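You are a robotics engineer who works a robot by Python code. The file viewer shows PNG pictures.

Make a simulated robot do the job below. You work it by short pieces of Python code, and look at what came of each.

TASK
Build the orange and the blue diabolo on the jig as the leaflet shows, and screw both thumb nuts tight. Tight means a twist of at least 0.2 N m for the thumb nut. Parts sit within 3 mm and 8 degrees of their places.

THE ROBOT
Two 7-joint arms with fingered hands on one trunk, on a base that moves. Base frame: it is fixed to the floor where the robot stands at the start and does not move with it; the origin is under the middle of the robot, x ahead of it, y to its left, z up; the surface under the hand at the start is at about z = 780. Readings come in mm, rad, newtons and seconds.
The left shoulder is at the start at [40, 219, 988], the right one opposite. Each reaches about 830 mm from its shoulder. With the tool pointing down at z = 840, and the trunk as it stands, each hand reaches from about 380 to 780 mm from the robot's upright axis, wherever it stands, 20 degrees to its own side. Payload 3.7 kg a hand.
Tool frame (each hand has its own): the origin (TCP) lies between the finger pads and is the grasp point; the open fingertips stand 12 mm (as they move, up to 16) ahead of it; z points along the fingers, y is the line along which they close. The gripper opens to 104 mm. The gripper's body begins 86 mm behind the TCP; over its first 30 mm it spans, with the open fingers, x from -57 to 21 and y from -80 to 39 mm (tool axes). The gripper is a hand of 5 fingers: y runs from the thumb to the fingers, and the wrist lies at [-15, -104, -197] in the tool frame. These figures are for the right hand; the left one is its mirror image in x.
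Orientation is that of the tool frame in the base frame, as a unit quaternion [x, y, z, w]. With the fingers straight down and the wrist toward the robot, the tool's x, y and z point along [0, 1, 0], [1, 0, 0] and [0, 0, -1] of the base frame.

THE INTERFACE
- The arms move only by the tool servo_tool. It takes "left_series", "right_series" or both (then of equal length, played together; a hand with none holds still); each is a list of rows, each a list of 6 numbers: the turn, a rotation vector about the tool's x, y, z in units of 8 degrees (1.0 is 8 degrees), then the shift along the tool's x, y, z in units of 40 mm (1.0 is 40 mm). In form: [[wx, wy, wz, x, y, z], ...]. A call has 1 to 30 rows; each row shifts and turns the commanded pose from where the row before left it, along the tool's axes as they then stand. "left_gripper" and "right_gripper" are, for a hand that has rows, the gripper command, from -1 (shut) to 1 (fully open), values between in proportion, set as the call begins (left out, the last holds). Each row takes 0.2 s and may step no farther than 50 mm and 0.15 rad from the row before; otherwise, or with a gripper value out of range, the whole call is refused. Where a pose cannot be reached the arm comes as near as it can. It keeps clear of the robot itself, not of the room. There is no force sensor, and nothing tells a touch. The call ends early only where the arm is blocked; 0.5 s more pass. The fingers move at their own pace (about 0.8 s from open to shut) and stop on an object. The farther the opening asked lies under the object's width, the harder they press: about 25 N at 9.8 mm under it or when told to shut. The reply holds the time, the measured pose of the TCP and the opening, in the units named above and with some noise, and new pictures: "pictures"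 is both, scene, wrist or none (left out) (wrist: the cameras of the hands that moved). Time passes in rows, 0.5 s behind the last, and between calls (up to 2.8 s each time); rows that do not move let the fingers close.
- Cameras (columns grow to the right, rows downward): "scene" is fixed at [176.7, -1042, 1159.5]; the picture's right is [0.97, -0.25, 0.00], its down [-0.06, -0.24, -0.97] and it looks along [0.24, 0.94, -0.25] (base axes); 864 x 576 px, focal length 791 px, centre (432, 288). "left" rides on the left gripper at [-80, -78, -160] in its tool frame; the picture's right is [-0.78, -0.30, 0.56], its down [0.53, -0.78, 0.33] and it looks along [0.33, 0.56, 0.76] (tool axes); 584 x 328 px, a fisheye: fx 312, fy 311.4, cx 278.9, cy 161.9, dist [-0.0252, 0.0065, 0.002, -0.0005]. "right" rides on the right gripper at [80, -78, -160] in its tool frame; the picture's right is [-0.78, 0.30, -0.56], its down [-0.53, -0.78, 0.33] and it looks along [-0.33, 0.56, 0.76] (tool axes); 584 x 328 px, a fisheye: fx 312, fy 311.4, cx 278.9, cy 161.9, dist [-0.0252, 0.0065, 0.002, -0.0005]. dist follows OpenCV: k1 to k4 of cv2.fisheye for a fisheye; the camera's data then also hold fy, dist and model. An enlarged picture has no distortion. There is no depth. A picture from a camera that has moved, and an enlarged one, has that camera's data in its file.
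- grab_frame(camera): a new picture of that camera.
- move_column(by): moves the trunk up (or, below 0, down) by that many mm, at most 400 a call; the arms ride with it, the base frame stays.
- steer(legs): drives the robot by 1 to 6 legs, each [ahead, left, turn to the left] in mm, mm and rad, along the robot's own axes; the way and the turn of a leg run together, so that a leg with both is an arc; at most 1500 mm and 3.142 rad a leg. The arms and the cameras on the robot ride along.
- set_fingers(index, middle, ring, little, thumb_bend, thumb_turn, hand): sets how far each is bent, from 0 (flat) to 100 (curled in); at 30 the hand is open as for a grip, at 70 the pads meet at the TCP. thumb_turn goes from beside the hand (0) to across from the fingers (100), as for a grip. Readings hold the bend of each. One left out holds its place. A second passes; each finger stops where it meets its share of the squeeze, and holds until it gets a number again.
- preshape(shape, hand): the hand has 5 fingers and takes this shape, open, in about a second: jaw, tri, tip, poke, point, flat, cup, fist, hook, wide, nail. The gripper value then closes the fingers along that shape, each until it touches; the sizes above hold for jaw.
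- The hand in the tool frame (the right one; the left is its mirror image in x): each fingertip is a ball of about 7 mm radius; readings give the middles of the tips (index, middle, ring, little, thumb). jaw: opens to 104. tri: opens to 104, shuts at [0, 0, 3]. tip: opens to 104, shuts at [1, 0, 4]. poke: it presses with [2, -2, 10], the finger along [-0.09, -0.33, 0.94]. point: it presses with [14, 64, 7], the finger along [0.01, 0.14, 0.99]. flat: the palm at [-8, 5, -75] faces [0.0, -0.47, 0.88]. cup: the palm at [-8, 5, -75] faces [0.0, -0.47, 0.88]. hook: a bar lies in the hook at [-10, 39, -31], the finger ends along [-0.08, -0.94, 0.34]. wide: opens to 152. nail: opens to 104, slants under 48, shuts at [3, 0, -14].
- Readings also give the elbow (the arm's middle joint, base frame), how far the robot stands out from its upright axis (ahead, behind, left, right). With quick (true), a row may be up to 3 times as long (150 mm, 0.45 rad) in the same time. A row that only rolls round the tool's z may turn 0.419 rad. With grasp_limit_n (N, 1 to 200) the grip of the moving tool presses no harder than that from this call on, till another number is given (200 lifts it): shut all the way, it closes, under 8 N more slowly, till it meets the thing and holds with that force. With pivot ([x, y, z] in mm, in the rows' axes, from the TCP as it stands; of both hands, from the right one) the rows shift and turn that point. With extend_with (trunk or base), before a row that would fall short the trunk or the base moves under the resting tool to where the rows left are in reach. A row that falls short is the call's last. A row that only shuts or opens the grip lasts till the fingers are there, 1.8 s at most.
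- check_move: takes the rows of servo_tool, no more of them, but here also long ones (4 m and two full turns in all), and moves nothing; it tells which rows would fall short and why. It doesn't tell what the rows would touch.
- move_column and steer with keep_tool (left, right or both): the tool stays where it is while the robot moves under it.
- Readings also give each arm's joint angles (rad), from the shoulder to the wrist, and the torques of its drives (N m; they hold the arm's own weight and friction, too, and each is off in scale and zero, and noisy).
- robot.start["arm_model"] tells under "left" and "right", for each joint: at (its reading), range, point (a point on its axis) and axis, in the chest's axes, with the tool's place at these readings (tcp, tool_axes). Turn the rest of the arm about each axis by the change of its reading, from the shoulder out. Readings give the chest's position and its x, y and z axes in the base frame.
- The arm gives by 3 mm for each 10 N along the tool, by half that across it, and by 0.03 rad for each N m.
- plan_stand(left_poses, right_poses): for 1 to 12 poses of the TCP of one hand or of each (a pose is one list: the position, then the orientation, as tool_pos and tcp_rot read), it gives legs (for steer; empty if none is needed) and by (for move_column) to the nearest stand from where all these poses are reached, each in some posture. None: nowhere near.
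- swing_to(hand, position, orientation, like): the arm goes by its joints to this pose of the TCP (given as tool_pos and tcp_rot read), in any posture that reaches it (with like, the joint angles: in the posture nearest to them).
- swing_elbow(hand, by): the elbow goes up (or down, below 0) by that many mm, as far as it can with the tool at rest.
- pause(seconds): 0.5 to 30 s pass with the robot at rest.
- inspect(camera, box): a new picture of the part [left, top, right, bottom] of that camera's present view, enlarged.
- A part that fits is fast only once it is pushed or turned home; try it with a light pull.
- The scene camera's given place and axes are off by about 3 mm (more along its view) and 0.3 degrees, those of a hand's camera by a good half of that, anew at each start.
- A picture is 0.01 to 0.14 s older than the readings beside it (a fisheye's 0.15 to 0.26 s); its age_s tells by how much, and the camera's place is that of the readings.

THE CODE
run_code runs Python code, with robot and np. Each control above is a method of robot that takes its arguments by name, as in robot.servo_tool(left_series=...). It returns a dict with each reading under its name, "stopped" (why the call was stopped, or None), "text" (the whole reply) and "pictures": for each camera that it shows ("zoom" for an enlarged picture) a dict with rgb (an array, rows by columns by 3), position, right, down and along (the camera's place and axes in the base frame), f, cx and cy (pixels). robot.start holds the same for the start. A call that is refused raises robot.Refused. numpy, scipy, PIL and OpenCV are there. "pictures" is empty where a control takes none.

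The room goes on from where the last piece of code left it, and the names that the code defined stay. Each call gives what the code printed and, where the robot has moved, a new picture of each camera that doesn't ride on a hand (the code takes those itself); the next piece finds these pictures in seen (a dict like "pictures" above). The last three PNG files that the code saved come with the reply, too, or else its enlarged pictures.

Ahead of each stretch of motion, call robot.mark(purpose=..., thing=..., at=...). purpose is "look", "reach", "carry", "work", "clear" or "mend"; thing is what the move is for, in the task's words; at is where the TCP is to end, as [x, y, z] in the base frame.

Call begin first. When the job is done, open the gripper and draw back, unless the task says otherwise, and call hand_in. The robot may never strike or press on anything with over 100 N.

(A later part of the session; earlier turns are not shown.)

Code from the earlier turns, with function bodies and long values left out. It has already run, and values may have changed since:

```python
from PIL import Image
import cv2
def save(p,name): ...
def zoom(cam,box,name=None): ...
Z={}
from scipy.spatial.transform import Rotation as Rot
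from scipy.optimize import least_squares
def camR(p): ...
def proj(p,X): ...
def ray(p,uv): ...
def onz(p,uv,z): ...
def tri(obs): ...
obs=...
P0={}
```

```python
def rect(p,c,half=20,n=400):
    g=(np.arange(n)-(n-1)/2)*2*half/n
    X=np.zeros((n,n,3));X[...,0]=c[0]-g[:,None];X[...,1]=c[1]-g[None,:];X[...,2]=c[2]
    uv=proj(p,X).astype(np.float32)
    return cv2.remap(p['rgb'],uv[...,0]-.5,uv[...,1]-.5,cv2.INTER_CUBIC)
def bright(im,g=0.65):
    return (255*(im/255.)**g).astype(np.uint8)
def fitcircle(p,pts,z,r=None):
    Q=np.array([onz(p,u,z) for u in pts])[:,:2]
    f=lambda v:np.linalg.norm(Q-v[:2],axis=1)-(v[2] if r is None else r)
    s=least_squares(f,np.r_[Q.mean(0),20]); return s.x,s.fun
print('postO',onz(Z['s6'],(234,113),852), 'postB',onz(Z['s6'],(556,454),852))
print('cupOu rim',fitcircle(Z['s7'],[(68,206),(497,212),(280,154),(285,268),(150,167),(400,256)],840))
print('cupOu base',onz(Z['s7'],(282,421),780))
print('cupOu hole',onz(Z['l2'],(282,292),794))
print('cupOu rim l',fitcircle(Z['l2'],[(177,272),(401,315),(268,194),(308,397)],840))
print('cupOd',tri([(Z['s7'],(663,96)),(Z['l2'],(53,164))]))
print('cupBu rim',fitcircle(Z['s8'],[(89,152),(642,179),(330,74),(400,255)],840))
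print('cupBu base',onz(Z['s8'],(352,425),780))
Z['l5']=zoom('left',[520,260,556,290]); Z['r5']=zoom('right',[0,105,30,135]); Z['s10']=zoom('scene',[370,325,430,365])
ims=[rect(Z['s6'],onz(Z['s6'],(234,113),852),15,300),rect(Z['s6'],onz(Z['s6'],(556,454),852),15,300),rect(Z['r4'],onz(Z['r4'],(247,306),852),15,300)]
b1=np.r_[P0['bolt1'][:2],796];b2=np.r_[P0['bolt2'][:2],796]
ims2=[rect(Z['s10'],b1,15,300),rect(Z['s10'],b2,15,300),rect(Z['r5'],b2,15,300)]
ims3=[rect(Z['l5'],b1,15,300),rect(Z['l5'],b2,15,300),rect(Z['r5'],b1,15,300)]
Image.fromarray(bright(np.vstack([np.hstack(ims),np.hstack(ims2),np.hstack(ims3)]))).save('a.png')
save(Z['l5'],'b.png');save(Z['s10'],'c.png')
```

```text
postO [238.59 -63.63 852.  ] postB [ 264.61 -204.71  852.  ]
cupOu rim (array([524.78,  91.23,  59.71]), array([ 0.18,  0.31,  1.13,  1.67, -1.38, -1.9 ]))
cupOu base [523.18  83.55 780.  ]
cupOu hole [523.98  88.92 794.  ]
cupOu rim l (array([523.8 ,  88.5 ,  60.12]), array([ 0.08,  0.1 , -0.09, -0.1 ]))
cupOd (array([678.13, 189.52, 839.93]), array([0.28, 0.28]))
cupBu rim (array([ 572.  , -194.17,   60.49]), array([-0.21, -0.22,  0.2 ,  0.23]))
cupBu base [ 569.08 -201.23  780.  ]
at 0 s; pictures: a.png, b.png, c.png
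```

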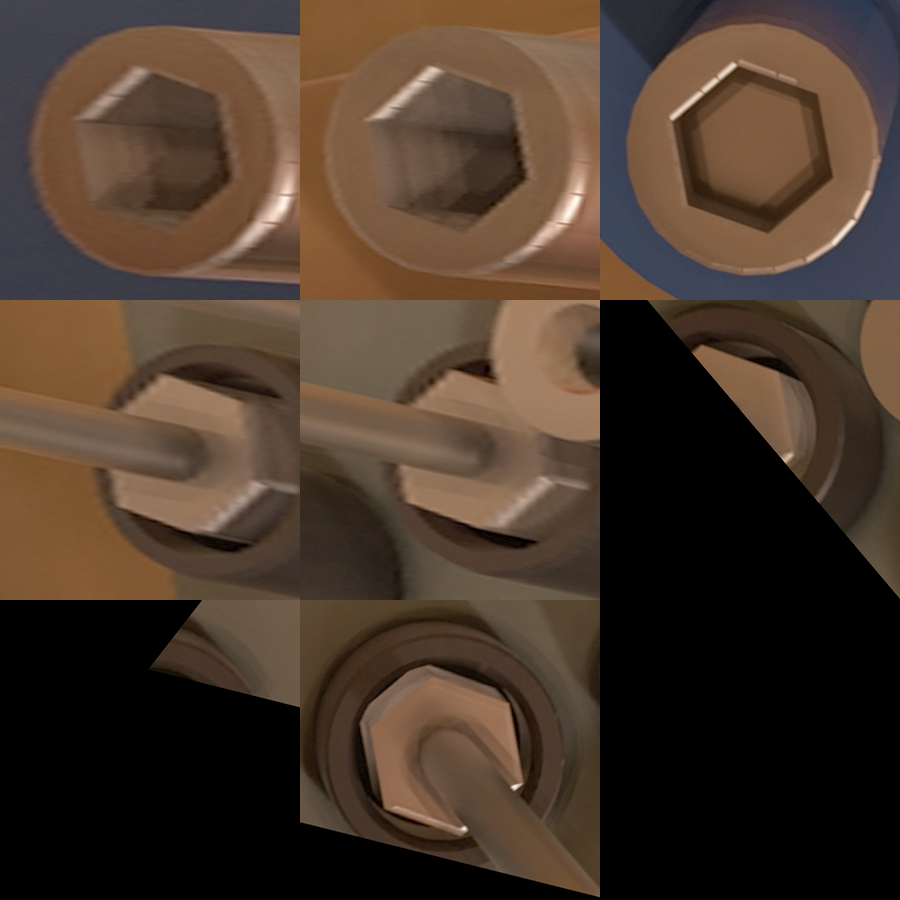

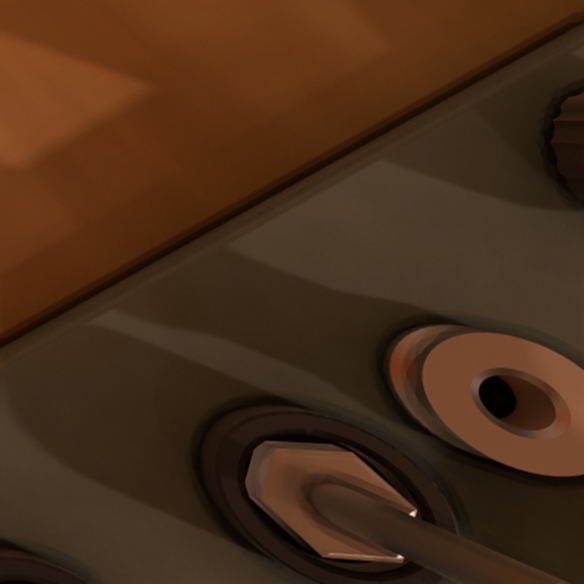

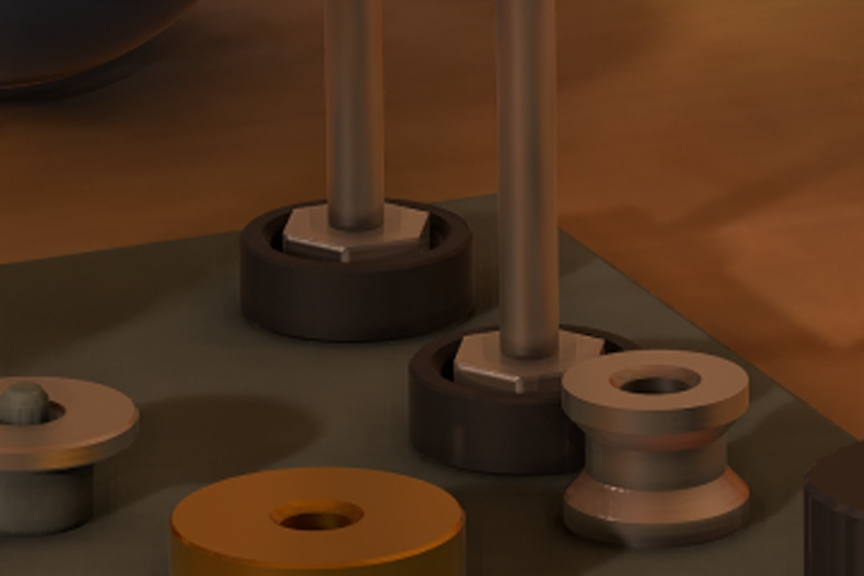

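```python
AM=robot.start['arm_model']
def Rdown(yaw_deg=0,tilt=None):
    R0=np.array([[0,1,0],[1,0,0],[0,0,-1.]]).T
    return Rot.from_euler('z',yaw_deg,degrees=True).as_matrix()@R0
def quat(R): return Rot.from_matrix(R).as_quat().tolist()
def fk(h,q,full=False):
    m=AM[h];R=np.eye(3);t=np.zeros(3);pts=[];axs=[]
    for i in range(7):
        a=np.array(m['axis'][i]);a=a/np.linalg.norm(a);p=np.array(m['point'][i])
        pts.append(R@p+t);axs.append(R@a)
        Ri=Rot.from_rotvec(a*(q[i]-m['at'][i])).as_matrix()
        t=R@(p-Ri@p)+t;R=R@Ri
    P=R@np.array(m['tcp'])+t;RT=R@np.array(m['tool_axes']).T
    return (P,RT,np.array(pts),np.array(axs)) if full else (P,RT)
def ik(h,P,R,q0,margin=0.03,w=0.002):
    lo=np.array(AM[h]['range'])[:,0]+margin;hi=np.array(AM[h]['range'])[:,1]-margin
    def f(q):
        p,r=fk(h,q); return np.r_[(p-P)/200,Rot.from_matrix(r@R.T).as_rotvec(),w*(q-q0)]
    s=least_squares(f,np.clip(q0,lo+1e-4,hi-1e-4),bounds=(lo,hi),max_nfev=60)
    return s.x,np.linalg.norm(s.fun[:6])
PO=np.array([238.8,-63.6,852]);PB=np.array([265.0,-204.6,852])
def ps(h,L):
    r=robot.plan_stand(**{h+'_poses':[[list(map(float,p)),quat(Rdown(y))] for p,y in L]}); return r['text']
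try:
    print(ps('right',[(PO+[0,0,20],0),(PO+[0,0,120],0),(PB+[0,0,20],0),(PB+[0,0,120],0)]))
except Exception as e:
    print(e)
    def ps(h,L):
        r=robot.plan_stand(**{h+'_poses':[list(map(float,p))+quat(Rdown(y)) for p,y in L]}); return r['text']
    print(ps('right',[(PO+[0,0,20],0),(PO+[0,0,120],0),(PB+[0,0,20],0),(PB+[0,0,120],0)]))
print(ps('right',[(PO+[0,0,20],0),(PO+[0,0,120],0),(PB+[0,0,20],0),(PB+[0,0,120],0),([401,44,880],0),([476,-421,790],0),([349,34,795],0),([572,-194,830],0)]))
print(ps('right',[(PO+[0,0,90],y) for y in (-30,0,30,60,90,120)]))
print(ps('left',[(PO+[0,0,20],0),(PO+[0,0,120],0),([678,189,835],0),([524,89,830],0),([241,136,835],0),(PB+[0,0,120],-40)]))
```

```text
a pose must be a list of 7 entries
legs: []
by: -200.0
legs: []
by: -200.0
legs: []
by: -100.0
legs: [[0.0, 225.0, 0.0], [0.0, 0.0, -0.524]]
by: 100.0
at 0 s; pictures: scene
```

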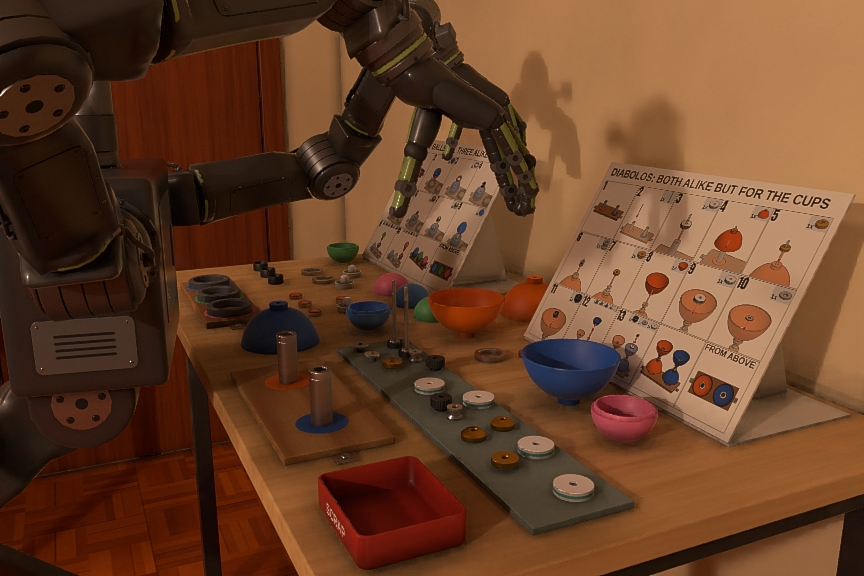

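```python
def tochest(P,R,st):
    bx,by,th,dz=st; Rz=Rot.from_euler('z',th,degrees=True).as_matrix()
    return Rz.T@(np.asarray(P,float)-[bx,by,987+dz]),Rz.T@R
def swivel_ik(h,P,R,q0):
    # stay away from limits, elbow outward
    rg=np.array(AM[h]['range']);mid=rg.mean(1);hw=(rg[:,1]-rg[:,0])/2
    sg=-1 if h=='right' else 1
    def f(q):
        p,r,pts,_=fk(h,q,True)
        return np.r_[(p-P)/20,10*Rot.from_matrix(r@R.T).as_rotvec(),0.08*((q-mid)/hw)**4,0.003*(q-q0),0.002*max(0,230-np.hypot(*pts[3][:2]))]
    s=least_squares(f,np.clip(q0,rg[:,0]+.03,rg[:,1]-.03),bounds=(rg[:,0]+.02,rg[:,1]-.02),max_nfev=40)
    return s.x,np.linalg.norm(s.fun[:6])
qR0=np.array(robot.start['right_joint angles']);qL0=np.array(robot.start['left_joint angles'])
def yawrange(h,P,st,y0=0,step=15):
    p,r=tochest(P,Rdown(y0),st);q,e=swivel_ik(h,p,r,qR0 if h=='right' else qL0)
    if e>0.05: return None
    out=[]
    for s in(-1,1):
        qq=q.copy();y=y0
        while abs(y)<270:
            p,r=tochest(P,Rdown(y+s*step),st);q2,e=swivel_ik(h,p,r,qq)
            if e>0.05 or np.abs(q2-qq).max()>0.9: break
            qq=q2;y+=s*step
        out.append(y)
    return out,q,fk(h,q,True)[2][3]
import time
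t=time.time()
for st in [(-150,0,0,0),(-150,0,0,120),(-150,0,0,230),(-220,0,0,120),(-150,100,0,120)]:
    for nm,P in [('O',PO+[0,0,90]),('B',PB+[0,0,90])]:
        print(st,nm,yawrange('right',P,st,20,20))
print(time.time()-t)
```

```text
(-150, 0, 0, 0) O ([20, 120], array([-0.76,  2.49,  1.26,  2.19,  1.61, -1.12,  1.22]), array([ 224.2 , -395.82,  188.34]))
(-150, 0, 0, 0) B ([-60, 160], array([-0.41,  2.16,  0.76,  2.16,  1.76, -0.95,  0.7 ]), array([ 127.73, -473.95,  167.39]))
(-150, 0, 0, 120) O ([20, 100], array([-0.98,  2.54,  1.07,  2.33,  1.14, -1.02,  1.54]), array([ 269.26, -383.26,  144.85]))
(-150, 0, 0, 120) B ([-60, 160], array([-0.63,  2.16,  0.58,  2.3 ,  1.26, -0.72,  1.03]), array([ 162.27, -474.84,  142.11]))
(-150, 0, 0, 230) O None
(-150, 0, 0, 230) B ([-20, 40], array([-0.93,  2.29,  0.45,  2.26,  0.6 , -0.6 ,  1.56]), array([ 221.62, -452.06,  114.71]))
(-220, 0, 0, 120) O ([20, 80], array([-1.09,  2.55,  1.12,  2.08,  1.2 , -0.97,  1.3 ]), array([ 284.13, -381.28,  120.5 ]))
(-220, 0, 0, 120) B ([-40, 120], array([-0.79,  2.28,  0.68,  2.03,  1.4 , -0.65,  0.86]), array([ 203.33, -450.2 ,  142.9 ]))
(-150, 100, 0, 120) O ([-40, 160], array([-0.7 ,  2.24,  0.71,  2.4 ,  1.16, -0.81,  1.27]), array([ 184.51, -458.29,  149.83]))
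(-150, 100, 0, 120) B ([-120, 200], array([-0.29,  1.88,  0.24,  2.19,  1.49, -0.76,  0.48]), array([  86.36, -519.25,   91.12]))
13.614375829696655
at 0 s; pictures: none, as the robot has not moved
```

```python
def rodr(a,th):
    K=np.array([[0,-a[2],a[1]],[a[2],0,-a[0]],[-a[1],a[0],0]])
    return np.eye(3)+np.sin(th)[:,None,None]*K+(1-np.cos(th))[:,None,None]*(K@K)
def bfk(h,Q):
    m=AM[h];N=len(Q);R=np.tile(np.eye(3),(N,1,1));t=np.zeros((N,3));pts=np.zeros((N,7,3));axs=np.zeros((N,7,3))
    for i in range(7):
        a=np.array(m['axis'][i]);a=a/np.linalg.norm(a);p=np.array(m['point'][i])
        pts[:,i]=R@p+t;axs[:,i]=R@a
        Ri=rodr(a,Q[:,i]-m['at'][i]);t=np.einsum('nij,nj->ni',R,p-Ri@p)+t;R=R@Ri
    return R@np.array(m['tcp'])+t,R@np.array(m['tool_axes']).T,pts,axs
def bik(h,P,R,Q,it=25,mg=0.08):
    rg=np.array(AM[h]['range']);Q=Q.copy()
    for k in range(it):
        p,r,pts,axs=bfk(h,Q)
        e=np.c_[(P-p)/300,Rot.from_matrix(R@r.transpose(0,2,1)).as_rotvec()]
        J=np.concatenate([np.cross(axs,p[:,None]-pts)/300,axs],2).transpose(0,2,1)
        dq=np.einsum('nji,nj->ni',J,np.linalg.solve(J@J.transpose(0,2,1)+0.003*np.eye(6),e[...,None])[...,0])
        s=np.maximum(1,np.abs(dq).max(1)/0.5);Q=np.clip(Q+dq/s[:,None],rg[:,0]+mg,rg[:,1]-mg)
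    p,r,pts,axs=bfk(h,Q)
    e=np.c_[(P-p)/300,Rot.from_matrix(R@r.transpose(0,2,1)).as_rotvec()]
    return Q,np.linalg.norm(e,axis=1),pts
rng=np.random.default_rng(0)
def seeds(h,n):
    rg=np.array(AM[h]['range']);Q=rng.uniform(rg[:,0],rg[:,1],(n,7));Q[:,5]=-np.abs(Q[:,5])*.9;Q[:,4]=rng.uniform(0,2.6,n);Q[:,6]=rng.uniform(-1,2,n);Q[:,2]=rng.uniform(-1.3,1.3,n);Q[:,0]=rng.uniform(-.8,2,n);return Q
def margin(h,Q):
    rg=np.array(AM[h]['range']);return np.minimum(Q-rg[:,0],rg[:,1]-Q).min(1)
def yawmap(h,P,st,yaws=np.arange(-90,181,30),n=24):
    Ps=[];Rs=[]
    for y in yaws:
        p,r=tochest(P,Rdown(y),st);Ps+= [p]*n;Rs+=[r]*n
    Q,e,pts=bik(h,np.array(Ps),np.array(Rs),seeds(h,len(Ps)))
    ok=(e<0.01)&(np.hypot(pts[:,5,0],pts[:,5,1])>220)&(Q[:,5]<0.2)
    m=np.where(ok,margin(h,Q),0).reshape(len(yaws),n)
    return m.max(1),Q.reshape(len(yaws),n,7)[np.arange(len(yaws)),m.argmax(1)]
t=time.time()
print('yaws',np.arange(-90,181,30))
for dz in(-100,0,100):
  for rel in [(330,-50),(330,-200),(330,-350),(400,50),(400,-100),(400,-200),(400,-350),(480,-200)]:
    print(dz,rel,yawmap('right',np.r_[rel,940.],(0,0,0,dz))[0], yawmap('right',np.r_[rel,800.],(0,0,0,dz))[0])
print(time.time()-t)
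```

```text
yaws [-90 -60 -30   0  30  60  90 120 150 180]
-100 (330, -50) [0.   0.08 0.08 0.08 0.09 0.31 0.59 0.2  0.   0.  ] [0.19 0.08 0.08 0.08 0.1  0.2  0.38 0.52 0.08 0.  ]
-100 (330, -200) [0.   0.08 0.2  0.31 0.37 0.51 0.21 0.11 0.   0.  ] [0.   0.08 0.   0.   0.   0.21 0.4  0.38 0.08 0.  ]
-100 (330, -350) [0.09 0.19 0.37 0.44 0.58 0.45 0.25 0.   0.   0.  ] [0.2  0.1  0.   0.12 0.29 0.49 0.41 0.21 0.23 0.  ]
-100 (400, 50) [0.   0.   0.08 0.46 0.67 0.69 0.51 0.31 0.   0.  ] [0.   0.08 0.08 0.43 0.39 0.58 0.4  0.46 0.27 0.  ]
-100 (400, -100) [0.   0.08 0.08 0.08 0.56 0.53 0.42 0.08 0.   0.  ] [0.08 0.08 0.08 0.15 0.28 0.42 0.55 0.48 0.08 0.  ]
-100 (400, -200) [0.08 0.08 0.23 0.26 0.51 0.58 0.43 0.13 0.   0.  ] [0.08 0.08 0.21 0.19 0.27 0.45 0.42 0.24 0.08 0.  ]
-100 (400, -350) [0.08 0.2  0.42 0.54 0.62 0.45 0.23 0.   0.   0.  ] [0.21 0.3  0.26 0.32 0.49 0.64 0.4  0.21 0.16 0.08]
-100 (480, -200) [0.   0.08 0.09 0.29 0.28 0.5  0.33 0.   0.   0.  ] [0.08 0.08 0.17 0.39 0.57 0.77 0.52 0.08 0.   0.  ]
0 (330, -50) [0.   0.08 0.08 0.18 0.17 0.27 0.44 0.28 0.16 0.  ] [0.   0.   0.08 0.   0.   0.12 0.31 0.52 0.53 0.41]
0 (330, -200) [0.08 0.08 0.08 0.   0.12 0.28 0.46 0.13 0.   0.  ] [0.   0.   0.   0.   0.   0.13 0.33 0.27 0.24 0.08]
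0 (330, -350) [0.23 0.17 0.12 0.19 0.35 0.53 0.35 0.24 0.   0.  ] [0.18 0.   0.   0.   0.21 0.42 0.61 0.4  0.   0.15]
0 (400, 50) [0.   0.08 0.08 0.4  0.48 0.64 0.8  0.46 0.22 0.  ] [0.   0.08 0.08 0.22 0.44 0.51 0.7  0.49 0.29 0.  ]
0 (400, -100) [0.08 0.08 0.08 0.32 0.34 0.48 0.69 0.21 0.   0.  ] [0.   0.08 0.08 0.18 0.2  0.35 0.56 0.68 0.08 0.09]
0 (400, -200) [0.08 0.08 0.23 0.25 0.34 0.51 0.38 0.08 0.08 0.  ] [0.08 0.08 0.1  0.1  0.2  0.38 0.6  0.17 0.43 0.  ]
0 (400, -350) [0.2  0.3  0.33 0.38 0.55 0.59 0.27 0.21 0.09 0.  ] [0.28 0.26 0.19 0.25 0.42 0.65 0.61 0.18 0.   0.16]
0 (480, -200) [0.08 0.08 0.29 0.23 0.57 0.71 0.34 0.27 0.   0.  ] [0.08 0.08 0.36 0.4  0.5  0.71 0.69 0.27 0.   0.  ]
100 (330, -50) [0.   0.08 0.08 0.   0.   0.14 0.33 0.38 0.47 0.08] [0.   0.   0.12 0.11 0.08 0.18 0.36 0.57 0.53 0.08]
100 (330, -200) [0.   0.08 0.   0.   0.   0.15 0.35 0.22 0.17 0.08] [0.   0.08 0.   0.   0.   0.19 0.38 0.55 0.3  0.31]
100 (330, -350) [0.2  0.   0.   0.   0.23 0.44 0.58 0.33 0.28 0.11] [0.09 0.08 0.   0.09 0.27 0.47 0.59 0.51 0.16 0.16]
100 (400, 50) [0.   0.08 0.08 0.2  0.45 0.39 0.72 0.65 0.47 0.  ] [0.   0.16 0.2  0.42 0.48 0.56 0.75 0.71 0.44 0.09]
100 (400, -100) [0.   0.08 0.3  0.19 0.22 0.36 0.54 0.36 0.08 0.  ] [0.   0.2  0.08 0.23 0.25 0.4  0.61 0.45 0.21 0.08]
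100 (400, -200) [0.08 0.13 0.17 0.12 0.21 0.4  0.55 0.19 0.   0.  ] [0.   0.08 0.16 0.16 0.25 0.43 0.65 0.7  0.27 0.  ]
100 (400, -350) [0.25 0.28 0.2  0.26 0.44 0.66 0.44 0.11 0.24 0.11] [0.28 0.2  0.24 0.3  0.47 0.69 0.74 0.34 0.39 0.  ]
100 (480, -200) [0.29 0.23 0.19 0.42 0.52 0.71 0.3  0.38 0.   0.  ] [0.24 0.28 0.4  0.45 0.55 0.75 0.69 0.56 0.   0.  ]
9.269762754440308
at 0 s; pictures: none, as the robot has not moved
```

```python
S0=robot.grab_frame(camera='scene')['pictures']['scene'];L0=robot.grab_frame(camera='left')['pictures']['left'];R0=robot.grab_frame(camera='right')['pictures']['right']
Z['l6']=zoom('left',[130,130,400,328],'a.png');Z['s11']=zoom('scene',[350,120,620,300],'b.png')
print('leaf bottom-left',onz(Z['l2'],(264,169),782),onz(Z['s7'],(603,420),785))
print('leaf bottom-right',onz(S0,(727,441),783))
print('leaf top-left',tri([(S0,(612,163)),(Z['l3'],(59,405))]))
print('leaf top-right',tri([(S0,(855,193)),(Z['l3'],(476,-35))]))
print('foot corner',onz(Z['l2'],(119,33),781))
print('table back edge',onz(Z['l2'],(0,122),780),onz(Z['l2'],(120,15),780))
print('ball leaf bottom right',onz(S0,(440,294),782),'bottom left',onz(S0,(364,258),782))
print('ball foot',onz(Z['s7'],(508,112),781),onz(Z['s7'],(585,120),781))
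for nm,uv in dict(pinkbowl=(624,437),ring=(489,356),scrapA=(318,520),scrapB=(466,540),scrapC=(365,570)).items(): print(nm,onz(S0,uv,780))
print('table front',onz(S0,(176,330),780),onz(S0,(300,576),780))
```

```text
leaf bottom-left [607.91  50.3  782.  ] [605.27  47.18 785.  ]
leaf bottom-right [ 687.74 -353.53  783.  ]
leaf top-left (array([ 754.5 ,   77.11, 1044.4 ]), array([2.02, 2.02]))
leaf top-right (array([ 827.44, -335.18, 1043.82]), array([3.43, 3.43]))
foot corner [795.81  85.49 781.  ]
table back edge [787.   245.23 780.  ] [814.79  74.87 780.  ]
ball leaf bottom right [548.73 333.36 782.  ] bottom left [465.6  681.57 782.  ]
ball foot [706.84 407.38 781.  ] [729.47 389.13 781.  ]
pinkbowl [ 587.04 -310.33  780.  ]
ring [528.13 -14.71 780.  ]
scrapA [ 237.49 -398.69  780.  ]
scrapB [ 357.04 -463.07  780.  ]
scrapC [ 265.44 -484.22  780.  ]
table front [ 83.95 229.75 780.  ] [ 213.87 -479.17  780.  ]
at 0 s; pictures: a.png, b.png
```

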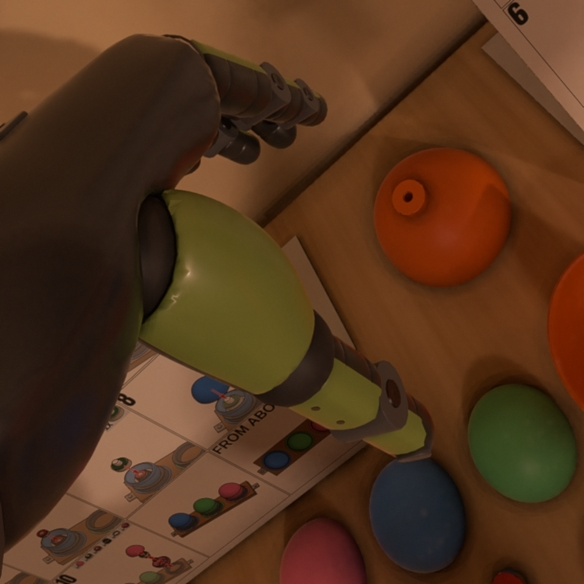

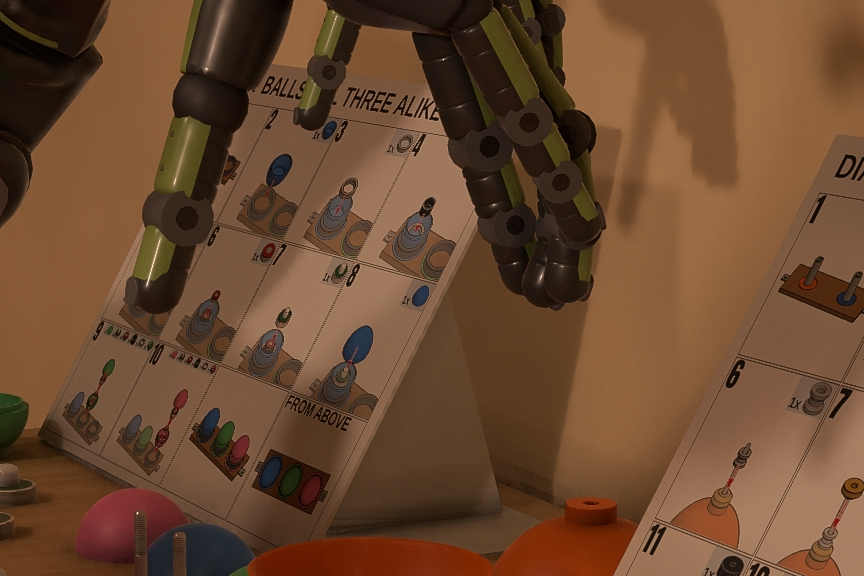

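```python
from scipy.spatial.transform import Slerp
ST=dict(robot.start); LOG=[]
def meas(h,s=None):
    s=s or ST
    return np.array(s[h+'_tool_pos'],float),Rot.from_quat(s[h+'_tcp_rot']).as_matrix()
CMD={h:meas(h) for h in('left','right')}
def upd(r):
    for k,v in r.items():
        if k!='pictures': ST[k]=v
    if r.get('stopped'): print('STOPPED:',r['stopped'],'\n',r['text'])
    return r
def yawof(R): return np.degrees(np.arctan2(R[1,1],R[0,1]))
def show(h):
    P,R=meas(h);Pc,Rc=CMD[h]
    print(h,'t',ST['time_s'],'pos',P,'err',P-Pc,'rot err deg',np.degrees(Rot.from_matrix(R@Rc.T).as_rotvec()),'yaw %.1f'%yawof(R),'w',ST[h+'_width'],'q',ST[h+'_joint angles'],'elb',ST[h+'_elbow'],'chest z',ST['chest position'][2])
def dense(start,wps,blend=40):
    Ps=[np.array(start[0],float)]+[np.array(w[0],float) for w in wps];Rs=[start[1]]+[w[1] for w in wps]
    n=len(Ps);rot=Rot.from_matrix(np.array(Rs));sl=Slerp(np.arange(n),rot)
    L=[np.linalg.norm(Ps[i+1]-Ps[i]) for i in range(n-1)]
    pts=[];us=[]
    def lin(a,b,ua,ub):
        for t in np.linspace(0,1,40,endpoint=False): pts.append(a+(b-a)*t);us.append(ua+(ub-ua)*t)
    cur=Ps[0];cu=0
    for i in range(1,n-1):
        bl=wps[i-1][2] if len(wps[i-1])>2 else blend
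        fa=min(0.5,bl/max(L[i-1],1e-6));fb=min(0.5,bl/max(L[i],1e-6))
        a=Ps[i]+(Ps[i-1]-Ps[i])*fa;b=Ps[i]+(Ps[i+1]-Ps[i])*fb
        lin(cur,a,cu,i-fa)
        for t in np.linspace(0,1,40,endpoint=False):
            pts.append((1-t)**2*a+2*t*(1-t)*Ps[i]+t*t*b);us.append((1-t)**2*(i-fa)+2*t*(1-t)*i+t*t*(i+fb))
        cur=b;cu=i+fb
    lin(cur,Ps[-1],cu,n-1);pts.append(Ps[-1]);us.append(n-1)
    return np.array(pts),np.array(us),sl
def plan(start,wps,v=40,v0=10,v1=8,acc=10,w=0.13,blend=40):
    pts,us,sl=dense(start,wps,blend);rr=sl(us)
    ds=np.maximum(np.linalg.norm(np.diff(pts,axis=0),axis=1),(rr[:-1].inv()*rr[1:]).magnitude()*v/w)+1e-9
    s=np.r_[0,np.cumsum(ds)];T=s[-1]
    for n in range(1,200):
        k=np.arange(n);st=np.minimum(np.minimum(v0+acc*k,v1+acc*k[::-1]),v)
        if st.sum()>=T: break
    sk=np.cumsum(st)*T/st.sum();sk[-1]=T
    P=np.stack([np.interp(sk,s,pts[:,j]) for j in range(3)],1);R=sl(np.clip(np.interp(sk,s,us),0,us[-1])).as_matrix()
    return list(zip(P,R))
def rows_of(start,poses):
    P,R=start;rows=[]
    for p,r in poses:
        rows.append(np.r_[Rot.from_matrix(R.T@r).as_rotvec()/np.radians(8),R.T@(p-P)/40].tolist());P,R=p,r
    return rows
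WMAX={'left':104,'right':104}
def gval(h,wd): return float(np.clip(2*wd/WMAX[h]-1,-1,1))
def run(poses,grip=None,limit=None,quiet=False,**kw):
    # poses: {hand:[(P,R),...]}
    n=max(len(p) for p in poses.values())
    poses={h:list(p)+[p[-1] if len(p) else CMD[h]]*(n-len(p)) for h,p in poses.items()}
    for i in range(0,n,30):
        a={h+'_series':rows_of(CMD[h],p[i:i+30]) for h,p in poses.items()}
        if i==0:
            for h,wd in (grip or {}).items(): a[h+'_gripper']=gval(h,wd)
            if limit is not None: a['grasp_limit_n']=limit
        r=upd(robot.servo_tool(**a,**kw))
        for h,p in poses.items(): CMD[h]=p[min(i+29,n-1)]
        if r.get('stopped'):
            for h in poses: CMD[h]=meas(h)
            break
    if not quiet:
        for h in poses: show(h)
    return r
def go(h,wps,grip=None,limit=None,quiet=False,**k):
    return run({h:plan(CMD[h],wps,**k)},None if grip is None else {h:grip},limit,quiet)
def chk(h,wps,**k):
    r=robot.check_move(**{h+'_series':rows_of(CMD[h],plan(CMD[h],wps,**k))[:30]});return r['text']
def shape(h,s):
    upd(robot.preshape(shape=s,hand=h));WMAX[h]=152 if s=='wide' else 104
    print(h,s,ST[h+'_width'],ST[h+'_bend'],ST[h+'_fingertips'])
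def mark(p,t,at): robot.mark(purpose=p,thing=t,at=[round(float(x),1) for x in at])
print(chk('left',[([660,185,960],Rdown(0)),([678,189,880],Rdown(0)),([678,189,835],Rdown(0))]))
```

```text
every row is in reach
left fingertips at the last pose, as now bent (base frame): [[734.0, 185.0, 834.0], [735.0, 202.0, 833.0], [736.0, 219.0, 837.0], [733.0, 234.0, 856.0], [617.0, 191.0, 835.0]]
at 0 s; pictures: scene
```

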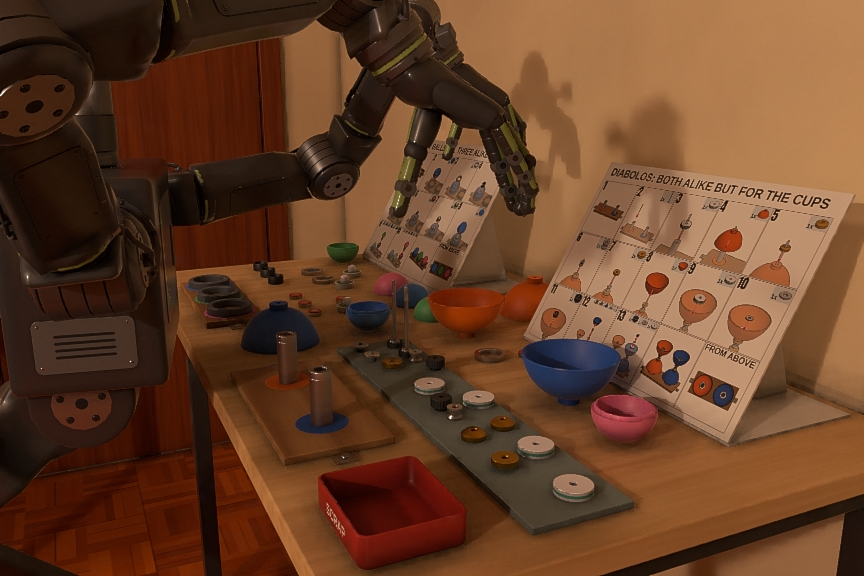

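```python
CAL={c:np.zeros(6) for c in('scene','left','right')}   # rot (rad, camera axes), shift (mm, camera axes)
def applycal(p,cal=None):
    c=CAL[p['cam']] if cal is None else cal
    M=camR(p['raw']); q=dict(p)
    M2=Rot.from_rotvec(c[:3]).as_matrix()@M
    q['right'],q['down'],q['along']=M2;q['position']=p['raw']['position']+M.T@c[3:]
    return q
def wrap(p,cam):
    p=dict(p);p['cam']=cam;p['raw']={k:np.array(p[k],float) for k in('position','right','down','along')}
    if cam!='scene': p['tool']=meas(cam)
    return applycal(p)
_FULL={}
def full(cam):
    key=(cam,ST['time_s'])
    p=wrap(robot.grab_frame(camera=cam)['pictures'][cam],cam);_FULL[cam]=(key,p);return p
def zat(cam,X,half=30):
    if cam not in _FULL or _FULL[cam][0]!=(cam,ST['time_s']): full(cam)
    p=applycal(_FULL[cam][1]);X=np.asarray(X,float);uv=proj(p,X);H,W=p['rgb'].shape[:2]
    if not(0<uv[0]<W and 0<uv[1]<H) or (X-p['position'])@p['along']<0: return None
    hp=half*p['f']/np.linalg.norm(X-p['position']);asp=1.5 if cam=='scene' else 1
    b=[max(0,uv[0]-hp*asp),max(0,uv[1]-hp),min(W,uv[0]+hp*asp),min(H,uv[1]+hp)]
    return wrap(robot.inspect(camera=cam,box=[int(round(x)) for x in b])['pictures']['zoom'],cam)
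def axes(tilt):
    return Rot.from_rotvec([tilt[0],tilt[1],0]).as_matrix()
def circ(c,r,dz=0,tilt=(0,0),th=None):
    th=np.linspace(0,2*np.pi,90,endpoint=False) if th is None else th
    return np.asarray(c,float)+np.c_[r*np.cos(th),r*np.sin(th),np.full(len(th),dz)]@axes(tilt).T
def prep(p):
    if '_g' not in p: p['_g']=cv2.GaussianBlur((255*(p['rgb']/255.)**0.6).astype(np.float32),(0,0),1.2)
    return p['_g']
def edges(p,uv,nrm,w,sig=None):
    g=prep(p);t=np.arange(-int(w)-2,int(w)+3,1.0);tan=np.c_[-nrm[:,1],nrm[:,0]]
    pr=0
    for o in(-1.5,0,1.5):
        S=(uv+o*tan)[:,None]+t[None,:,None]*nrm[:,None]-0.5
        pr=pr+cv2.remap(g,S[...,0].astype(np.float32),S[...,1].astype(np.float32),cv2.INTER_LINEAR,borderMode=cv2.BORDER_REPLICATE)/3
    d=np.linalg.norm(pr[:,2:]-pr[:,:-2],axis=2)/2;tt=t[1:-1]
    sc=d*np.exp(-0.5*(tt/(sig or w))**2);i=np.clip(sc.argmax(1),1,len(tt)-2);k=np.arange(len(uv))
    a,b,c=d[k,i-1],d[k,i],d[k,i+1];den=a-2*b+c
    off=np.where(den<-1e-6,0.5*(a-c)/np.where(den<-1e-6,den,-1),0).clip(-1,1)
    H,W=g.shape[:2];ok=(uv[:,0]>3)&(uv[:,0]<W-3)&(uv[:,1]>3)&(uv[:,1]<H-3)&(b>=a)&(b>=c)
    return tt[i]+off,np.where(ok,b,0)
def mmpx(p,X): return np.linalg.norm(proj(p,np.asarray(X)+p['right'])-proj(p,X))*0.5+np.linalg.norm(proj(p,np.asarray(X)+p['down'])-proj(p,X))*0.5
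def fitray(p,c,circles,wins=(2.5,1.5,0.8,0.5),freescale=True):
    # shift the model across the view; returns the fitted centre (on the old depth) and scale
    c=np.array(c,float);d=c-p['position'];d/=np.linalg.norm(d);e1=np.cross(d,[0,0,1.]);e1/=np.linalg.norm(e1);e2=np.cross(d,e1)
    x=np.array([0,0,0.]);s=mmpx(p,c);th=np.linspace(0,2*np.pi,120,endpoint=False)
    def pts(x,dth=0): return np.vstack([proj(p,circ(c+x[0]*e1+x[1]*e2,r+x[2],dz,th=th+dth)) for r,dz in circles])
    for w in wins:
        uv=pts(x);tn=pts(x,0.01)-uv;tn/=np.linalg.norm(tn,axis=1)[:,None];nr=np.c_[tn[:,1],-tn[:,0]]
        o,st=edges(p,uv,nr,max(2,w*s));E=uv+o[:,None]*nr;wt=np.sqrt(np.clip(st/4,0,1))
        f=lambda x:np.r_[wt*((pts(x)-E)*nr).sum(1)/s,x[2]*(0.5 if freescale else 100)]
        r=least_squares(f,x,loss='cauchy',f_scale=max(0.15,w/4));x=r.x
    return c+x[0]*e1+x[1]*e2,x[2],np.median(np.abs(r.fun[:-1][wt>0.5])) if (wt>0.5).any() else 9
def draw(p,curves,col=(0,255,0),im=None,dot=True):
    im=bright(p['rgb']).copy() if im is None else im
    for C in curves:
        for u in proj(p,C):
            if np.all(np.abs(u)<5000): cv2.circle(im,(int(round((u[0]-.5)*4)),int(round((u[1]-.5)*4))),3,col,-1,cv2.LINE_AA,2)
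    return im
def crop(im,p,X,half,n=290):
    u=proj(p,X);hp=half*mmpx(p,X);M=np.array([[n/(2*hp),0,n/2-u[0]*n/(2*hp)],[0,n/(2*hp),n/2-u[1]*n/(2*hp)]])
    return cv2.warpAffine(im,M,(n,n),flags=cv2.INTER_LINEAR)
def sheet(ims,cols,name):
    H=max(i.shape[0] for i in ims);W=max(i.shape[1] for i in ims);rws=-(-len(ims)//cols);out=np.zeros((rws*H,cols*W,3),np.uint8)
    for k,i in enumerate(ims): out[k//cols*H:k//cols*H+i.shape[0],k%cols*W:k%cols*W+i.shape[1]]=i
    Image.fromarray(out).save(name)
P0.update(postO=np.array([238.6,-63.6,852]),cupOd=np.array([678.1,189.5,840]),cupOu=np.array([524,89,840.]),cupBu=np.array([571,-196,840.]))
TOP={'disc':18.7,'coneD':13.7,'coneU':4.2,'spool':8.8,'nut':12.6,'wash':10.8,'post':12.3,'cupOd':12.8,'cupBd':12.8,'cupOu':59.8,'cupBu':59.8}
def topr(k): return next(v for a,v in TOP.items() if k.startswith(a))
OB=[];ims=[]
for k,X in P0.items():
    if k.startswith('bolt'): continue
    r=topr(k)
    for cam in('scene','right','left'):
        p=zat(cam,X,max(r+10,22))
        if p is None: continue
        c,dr,res=fitray(p,X,[(r,0)],wins=(3,2,1.2,0.7,0.5))
        OB.append(dict(k=k,p=p,uv=proj(p,c),res=res,dr=dr))
        im=crop(draw(p,[circ(c,r+dr,th=np.linspace(0,6.283,30))]),p,c,max(r+6,16),200);cv2.putText(im,f'{len(OB)-1} {k} {cam[0]} {r+dr:.1f}',(2,14),0,0.45,(255,255,255));ims.append(im)
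sheet(ims[:24],6,'a.png');sheet(ims[24:],6,'b.png')
```

```text
at 0 s; pictures: a.png, b.png
```

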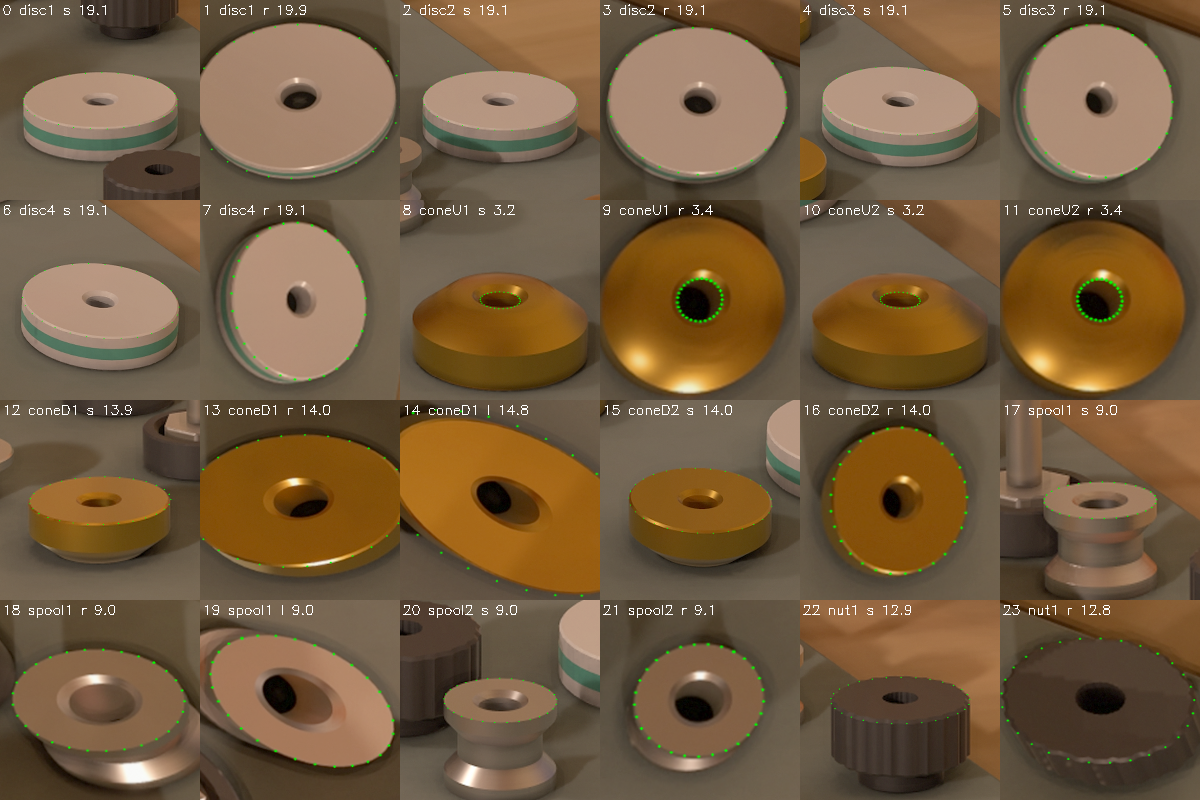

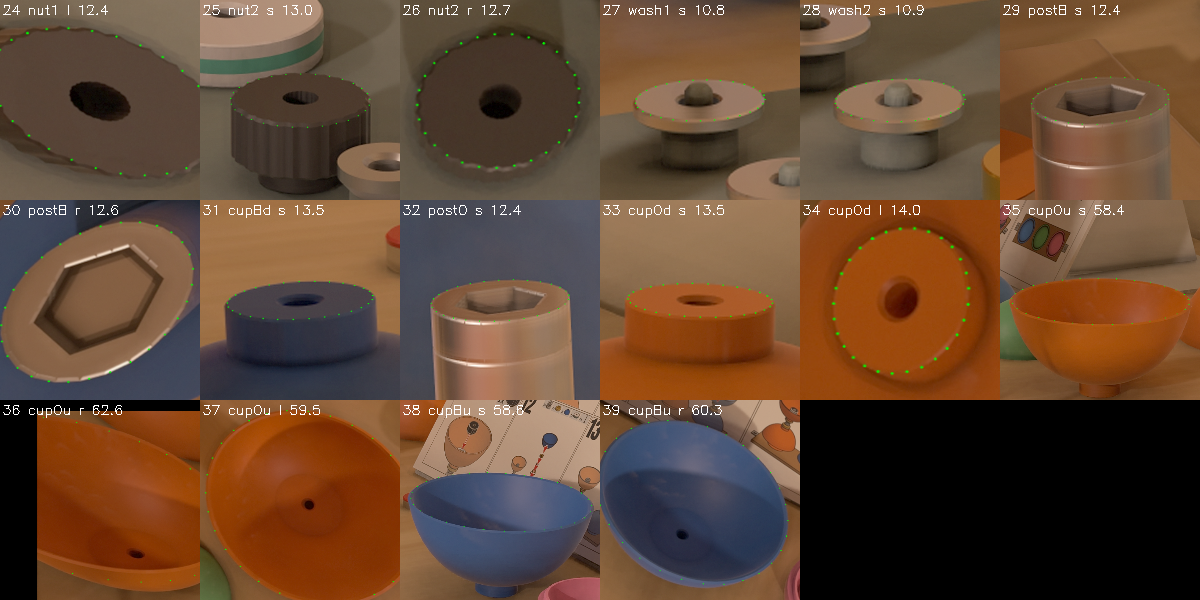

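```python
for i in (1,14,36): OB[i]['bad']=True
def bundle(verbose=True):
    good=[o for o in OB if not o.get('bad')];ks=sorted({o['k'] for o in good});cams=['scene','right','left']
    pk=sorted({(o['p']['cam'],tuple(o['p']['raw']['position'])) for o in good if o['p']['cam']!='scene'})
    x0=np.r_[np.concatenate([CAL[c] for c in cams]),np.concatenate([P0[k] for k in ks]),np.zeros(6*len(pk))]
    pri=np.r_[[0.004]*3,2.5,2.5,4,[0.0025]*3,[1.5]*3,[0.0025]*3,[1.5]*3]
    base=[(camR(o['p']['raw']),o['p']['raw']['position'],np.array([(o['uv'][0]-o['p']['cx'])/o['p']['f'],(o['uv'][1]-o['p']['cy'])/o['p']['f'],1])) for o in good]
    M=np.array([b[0] for b in base]);C=np.array([b[1] for b in base]);D=np.array([b[2]/np.linalg.norm(b[2]) for b in base])
    ci=np.array([cams.index(o['p']['cam']) for o in good]);ki=np.array([ks.index(o['k']) for o in good])
    pi=np.array([pk.index((o['p']['cam'],tuple(o['p']['raw']['position']))) if o['p']['cam']!='scene' else len(pk) for o in good])
    grp=[[ks.index(k) for k in ks if k.startswith(g)] for g in('disc','coneU','coneD','spool','nut','wash','post','cupOd','cupBd')]
    def ob(x):
        cal=x[:18].reshape(3,6)[ci]+np.vstack([x[18+3*len(ks):].reshape(-1,6),np.zeros(6)])[pi];X=x[18:18+3*len(ks)].reshape(-1,3)
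        c=Rot.from_rotvec(cal[:,:3]).apply(np.einsum('nij,nj->ni',M,X[ki]-C)-cal[:,3:])
        return np.cross(c,D),X
    def f(x):
        e,X=ob(x)
        return np.r_[e.ravel()/0.15,x[:18]/pri,(x[18+3*len(ks):].reshape(-1,6)/np.r_[[0.001]*3,[0.3]*3]).ravel(),(X-x0[18:18+3*len(ks)].reshape(-1,3)).ravel()/20,np.concatenate([(X[g,2]-X[g,2].mean())/0.1 for g in grp if len(g)>1])]
    s=least_squares(f,x0,loss='soft_l1',f_scale=2,x_scale=np.r_[pri,np.ones(3*len(ks)),np.tile(np.r_[[0.001]*3,[0.3]*3],len(pk))]);e,X=ob(s.x)
    for j,c in enumerate(cams): CAL[c]=s.x[6*j:6*j+6]
    for j,k in enumerate(ks): P0[k]=X[j]
    if verbose:
        for c in cams: print(c,np.degrees(CAL[c][:3]),CAL[c][3:])
        print('res',np.linalg.norm(e,axis=1));print('pose adj',s.x[18+3*len(ks):].reshape(-1,6)*np.r_[[57.3]*3,[1]*3])
        for k in ks: print(k,P0[k])
bundle()
mark('reach','orange cup (mouth down)',[678,189,836])
shape('left','tri')
go('left',[([655,183,975],Rdown(0)),([678,189,885],Rdown(0))],grip=56,blend=60)
print(ST['left_fingertips'],ST['left_bend'])
p=full('left');save(p,'a.png');save(zat('scene',[678,189,890],90),'b.png');save(zat('left',[678,189,860],60),'c.png')
```

```text
scene [-0.1   0.09 -0.24] [ 2.39 -0.51  1.17]
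right [ 0.07 -0.   -0.11] [-0.12  1.22 -0.29]
left [-0.06  0.14 -0.  ] [-0.34  0.06  0.41]
res [0.   0.05 0.03 0.03 0.03 0.02 0.02 0.02 0.02 0.06 0.05 0.12 0.1  0.04 0.04 0.06 0.11 0.1  0.07 0.03 0.04 0.07 0.06 0.18 0.17 0.   0.   0.09 0.09 0.   0.
 0.05 0.05 0.11 0.1  0.18 0.17]
pose adj [[-0.01  0.02 -0.   -0.01  0.    0.02]
 [ 0.01 -0.   -0.02 -0.    0.05 -0.01]]
coneD1 [380.05 -43.12 798.57]
coneD2 [ 430.67 -354.9   798.54]
coneU1 [ 420.34 -284.26  798.06]
coneU2 [ 460.42 -264.96  798.05]
cupBd [242.41 136.57 842.8 ]
cupBu [ 570.56 -198.02  843.51]
cupOd [677.98 189.57 842.29]
cupOu [525.2   90.36 843.39]
disc1 [ 409.44 -133.86  797.53]
disc2 [ 455.45 -192.62  797.52]
disc3 [ 473.55 -331.98  797.54]
disc4 [ 475.3  -421.66  797.55]
nut1 [435.3  -63.93 804.27]
nut2 [ 407.19 -198.21  804.27]
postB [ 265.32 -205.28  855.11]
postO [239.43 -63.68 855.11]
spool1 [417.2 -24.3 802.7]
spool2 [ 415.43 -227.12  802.76]
wash1 [350.3   35.08 799.5 ]
wash2 [358.44  -9.13 799.5 ]
left tri 102.2 [31.0, 30.0, 92.0, 92.0, 30.0, 97.0] [[-7.5, 58.1, 2.8], [9.0, 59.3, 4.4], [25.2, -7.6, -50.7], [36.4, -9.6, -55.3], [1.2, -58.9, 1.8]]
left t 3.9 pos [674.1 190.9 885.7] err [-3.9  1.9  0.7] rot err deg [ 0.08 -0.08  0.08] yaw 0.1 w 55.3 q [1.417, 0.401, -0.871, 1.122, 0.796, -1.494, 0.485] elb [335.0, 325.5, 951.9] chest z 986.2
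[[-10.0, 35.0, 4.3], [9.5, 34.4, 3.7], [24.0, -7.2, -55.2], [36.0, -7.9, -61.3], [0.1, -36.7, 3.0]] [49.0, 48.0, 95.0, 97.0, 49.0, 100.0]
at 4 s; pictures: scene, a.png, b.png, c.png
```

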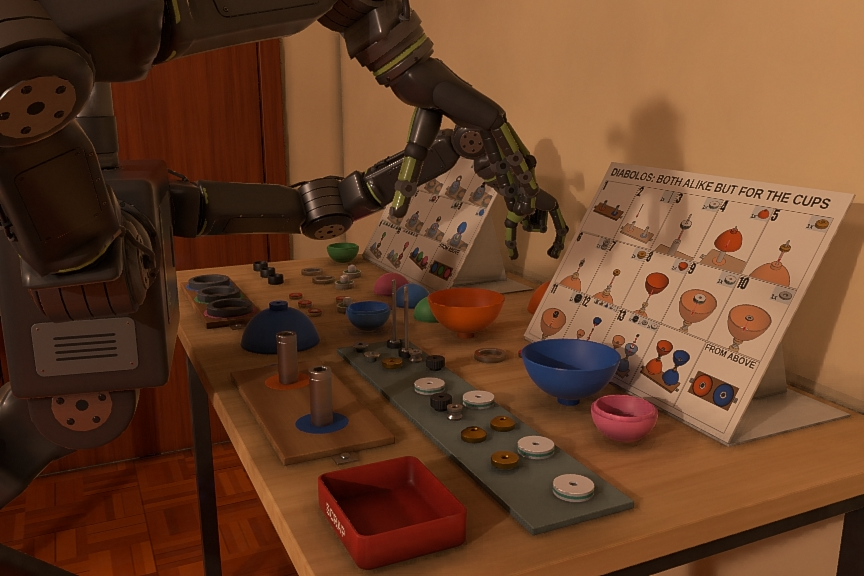

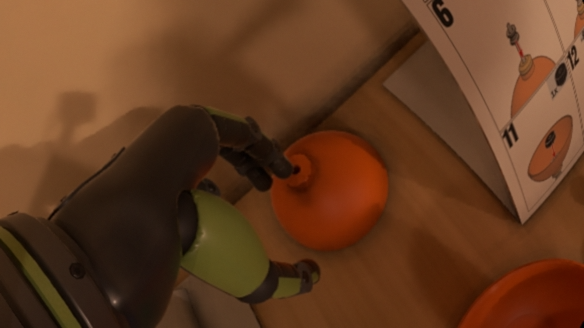

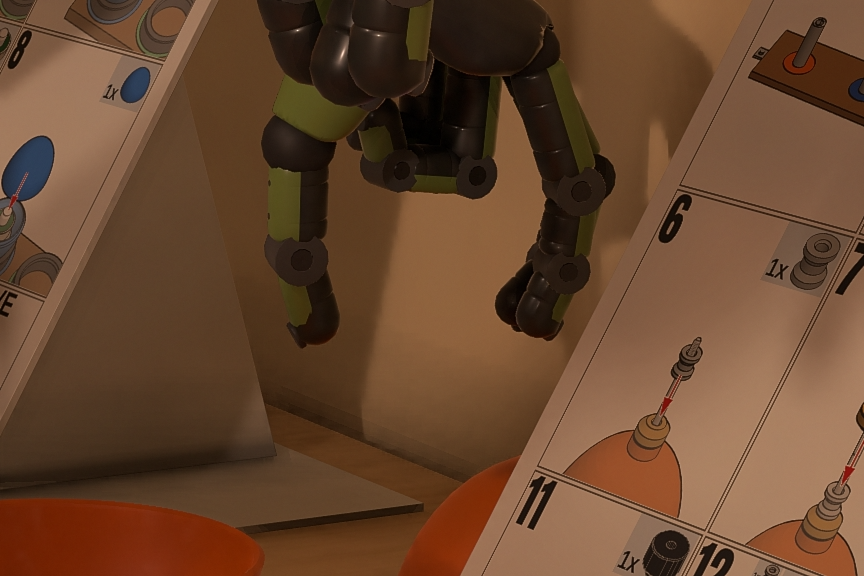

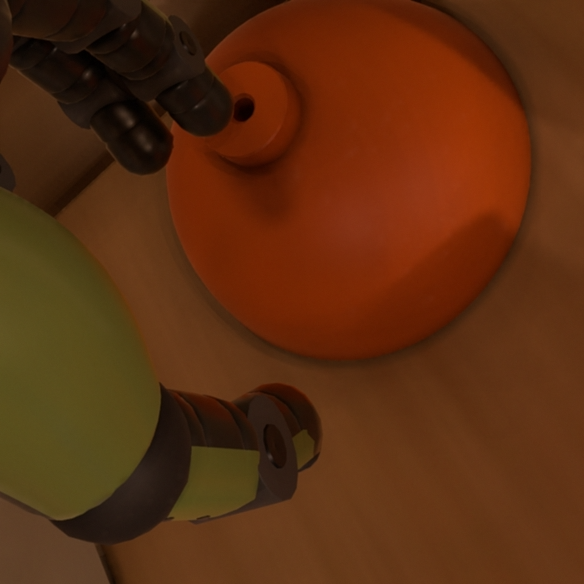

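```python
print({k:ST[k] for k in ST if 'robot' in k or 'chest' in k or 'right_tool' in k or k=='text'})
p=zat('left',[678,189,860],60)
print(onz(p,(243,107),842.3))
S1=full('scene')
d=np.abs(S1['rgb'].astype(int)-S0['rgb']).sum(2).clip(0,255).astype(np.uint8)
Image.fromarray(d).save('a.png');save(zoom('scene',[415,230,595,350]),'b.png')
```

```text
{'text': "time_s: 3.9\nleft_tool_pos: [674.1, 190.9, 885.7]\nleft_tcp_rot: [0.707, 0.708, 0.001, 0.0]\nleft_width: 55.3\nleft_shape: tri\nleft_bend: [49.0, 48.0, 95.0, 97.0, 49.0, 100.0]\nleft_fingertips: [[-10.0, 35.0, 4.3], [9.5, 34.4, 3.7], [24.0, -7.2, -55.2], [36.0, -7.9, -61.3], [0.1, -36.7, 3.0]]\nleft_joint angles: [1.417, 0.401, -0.871, 1.122, 0.796, -1.494, 0.485]\nleft_joint torques: [17.09, 0.79, 5.33, 3.7, -0.28, 0.66, 0.19]\nleft_elbow: [335.0, 325.5, 951.9]\nright_tool_pos: [394.6, -310.4, 1046.8]\nright_tcp_rot: [0.707, 0.707, 0.0, -0.001]\nright_width: 103.6\nright_shape: jaw\nright_bend: [30.0, 30.0, 30.0, 30.0, 30.0, 97.0]\nright_fingertips: [[6.1, 58.1, 3.1], [-11.2, 58.4, 4.4], [-28.1, 58.8, 0.0], [-43.3, 57.8, -19.2], [0.3, -58.9, 1.5]]\nright_joint angles: [0.075, 2.19, 0.463, 1.957, 1.995, -1.215, 0.623]\nright_joint torques: [4.73, 8.56, 5.14, -3.94, -0.53, 0.61, 0.12]\nright_elbow: [45.2, -472.6, 1175.2]\nleft joints allow a turn about the tool's z of: [1.047, -1.222]\ntrunk travel left (down, up): [-225.0, 246.0]\nrobot x, y, heading: [0.4, 2.2, -0.001]\nstands out: [743.0, 428.0, 407.0, 553.0]\nchest position: [0.8, -1.6, 986.2]\nchest axes: [[1.0, 0.0, -0.0012], [0.0, 1.0, 0.0008], [0.0012, -0.0008, 1.0]]", 'right_tool_pos': [394.6, -310.4, 1046.8], 'robot x, y, heading': [0.4, 2.2, -0.001], 'chest position': [0.8, -1.6, 986.2], 'chest axes': [[1.0, 0.0, -0.0012], [0.0, 1.0, 0.0008], [0.0012, -0.0008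, 1.0]]}
[730.08 188.86 842.3 ]
at 4 s; pictures: a.png, b.png
```

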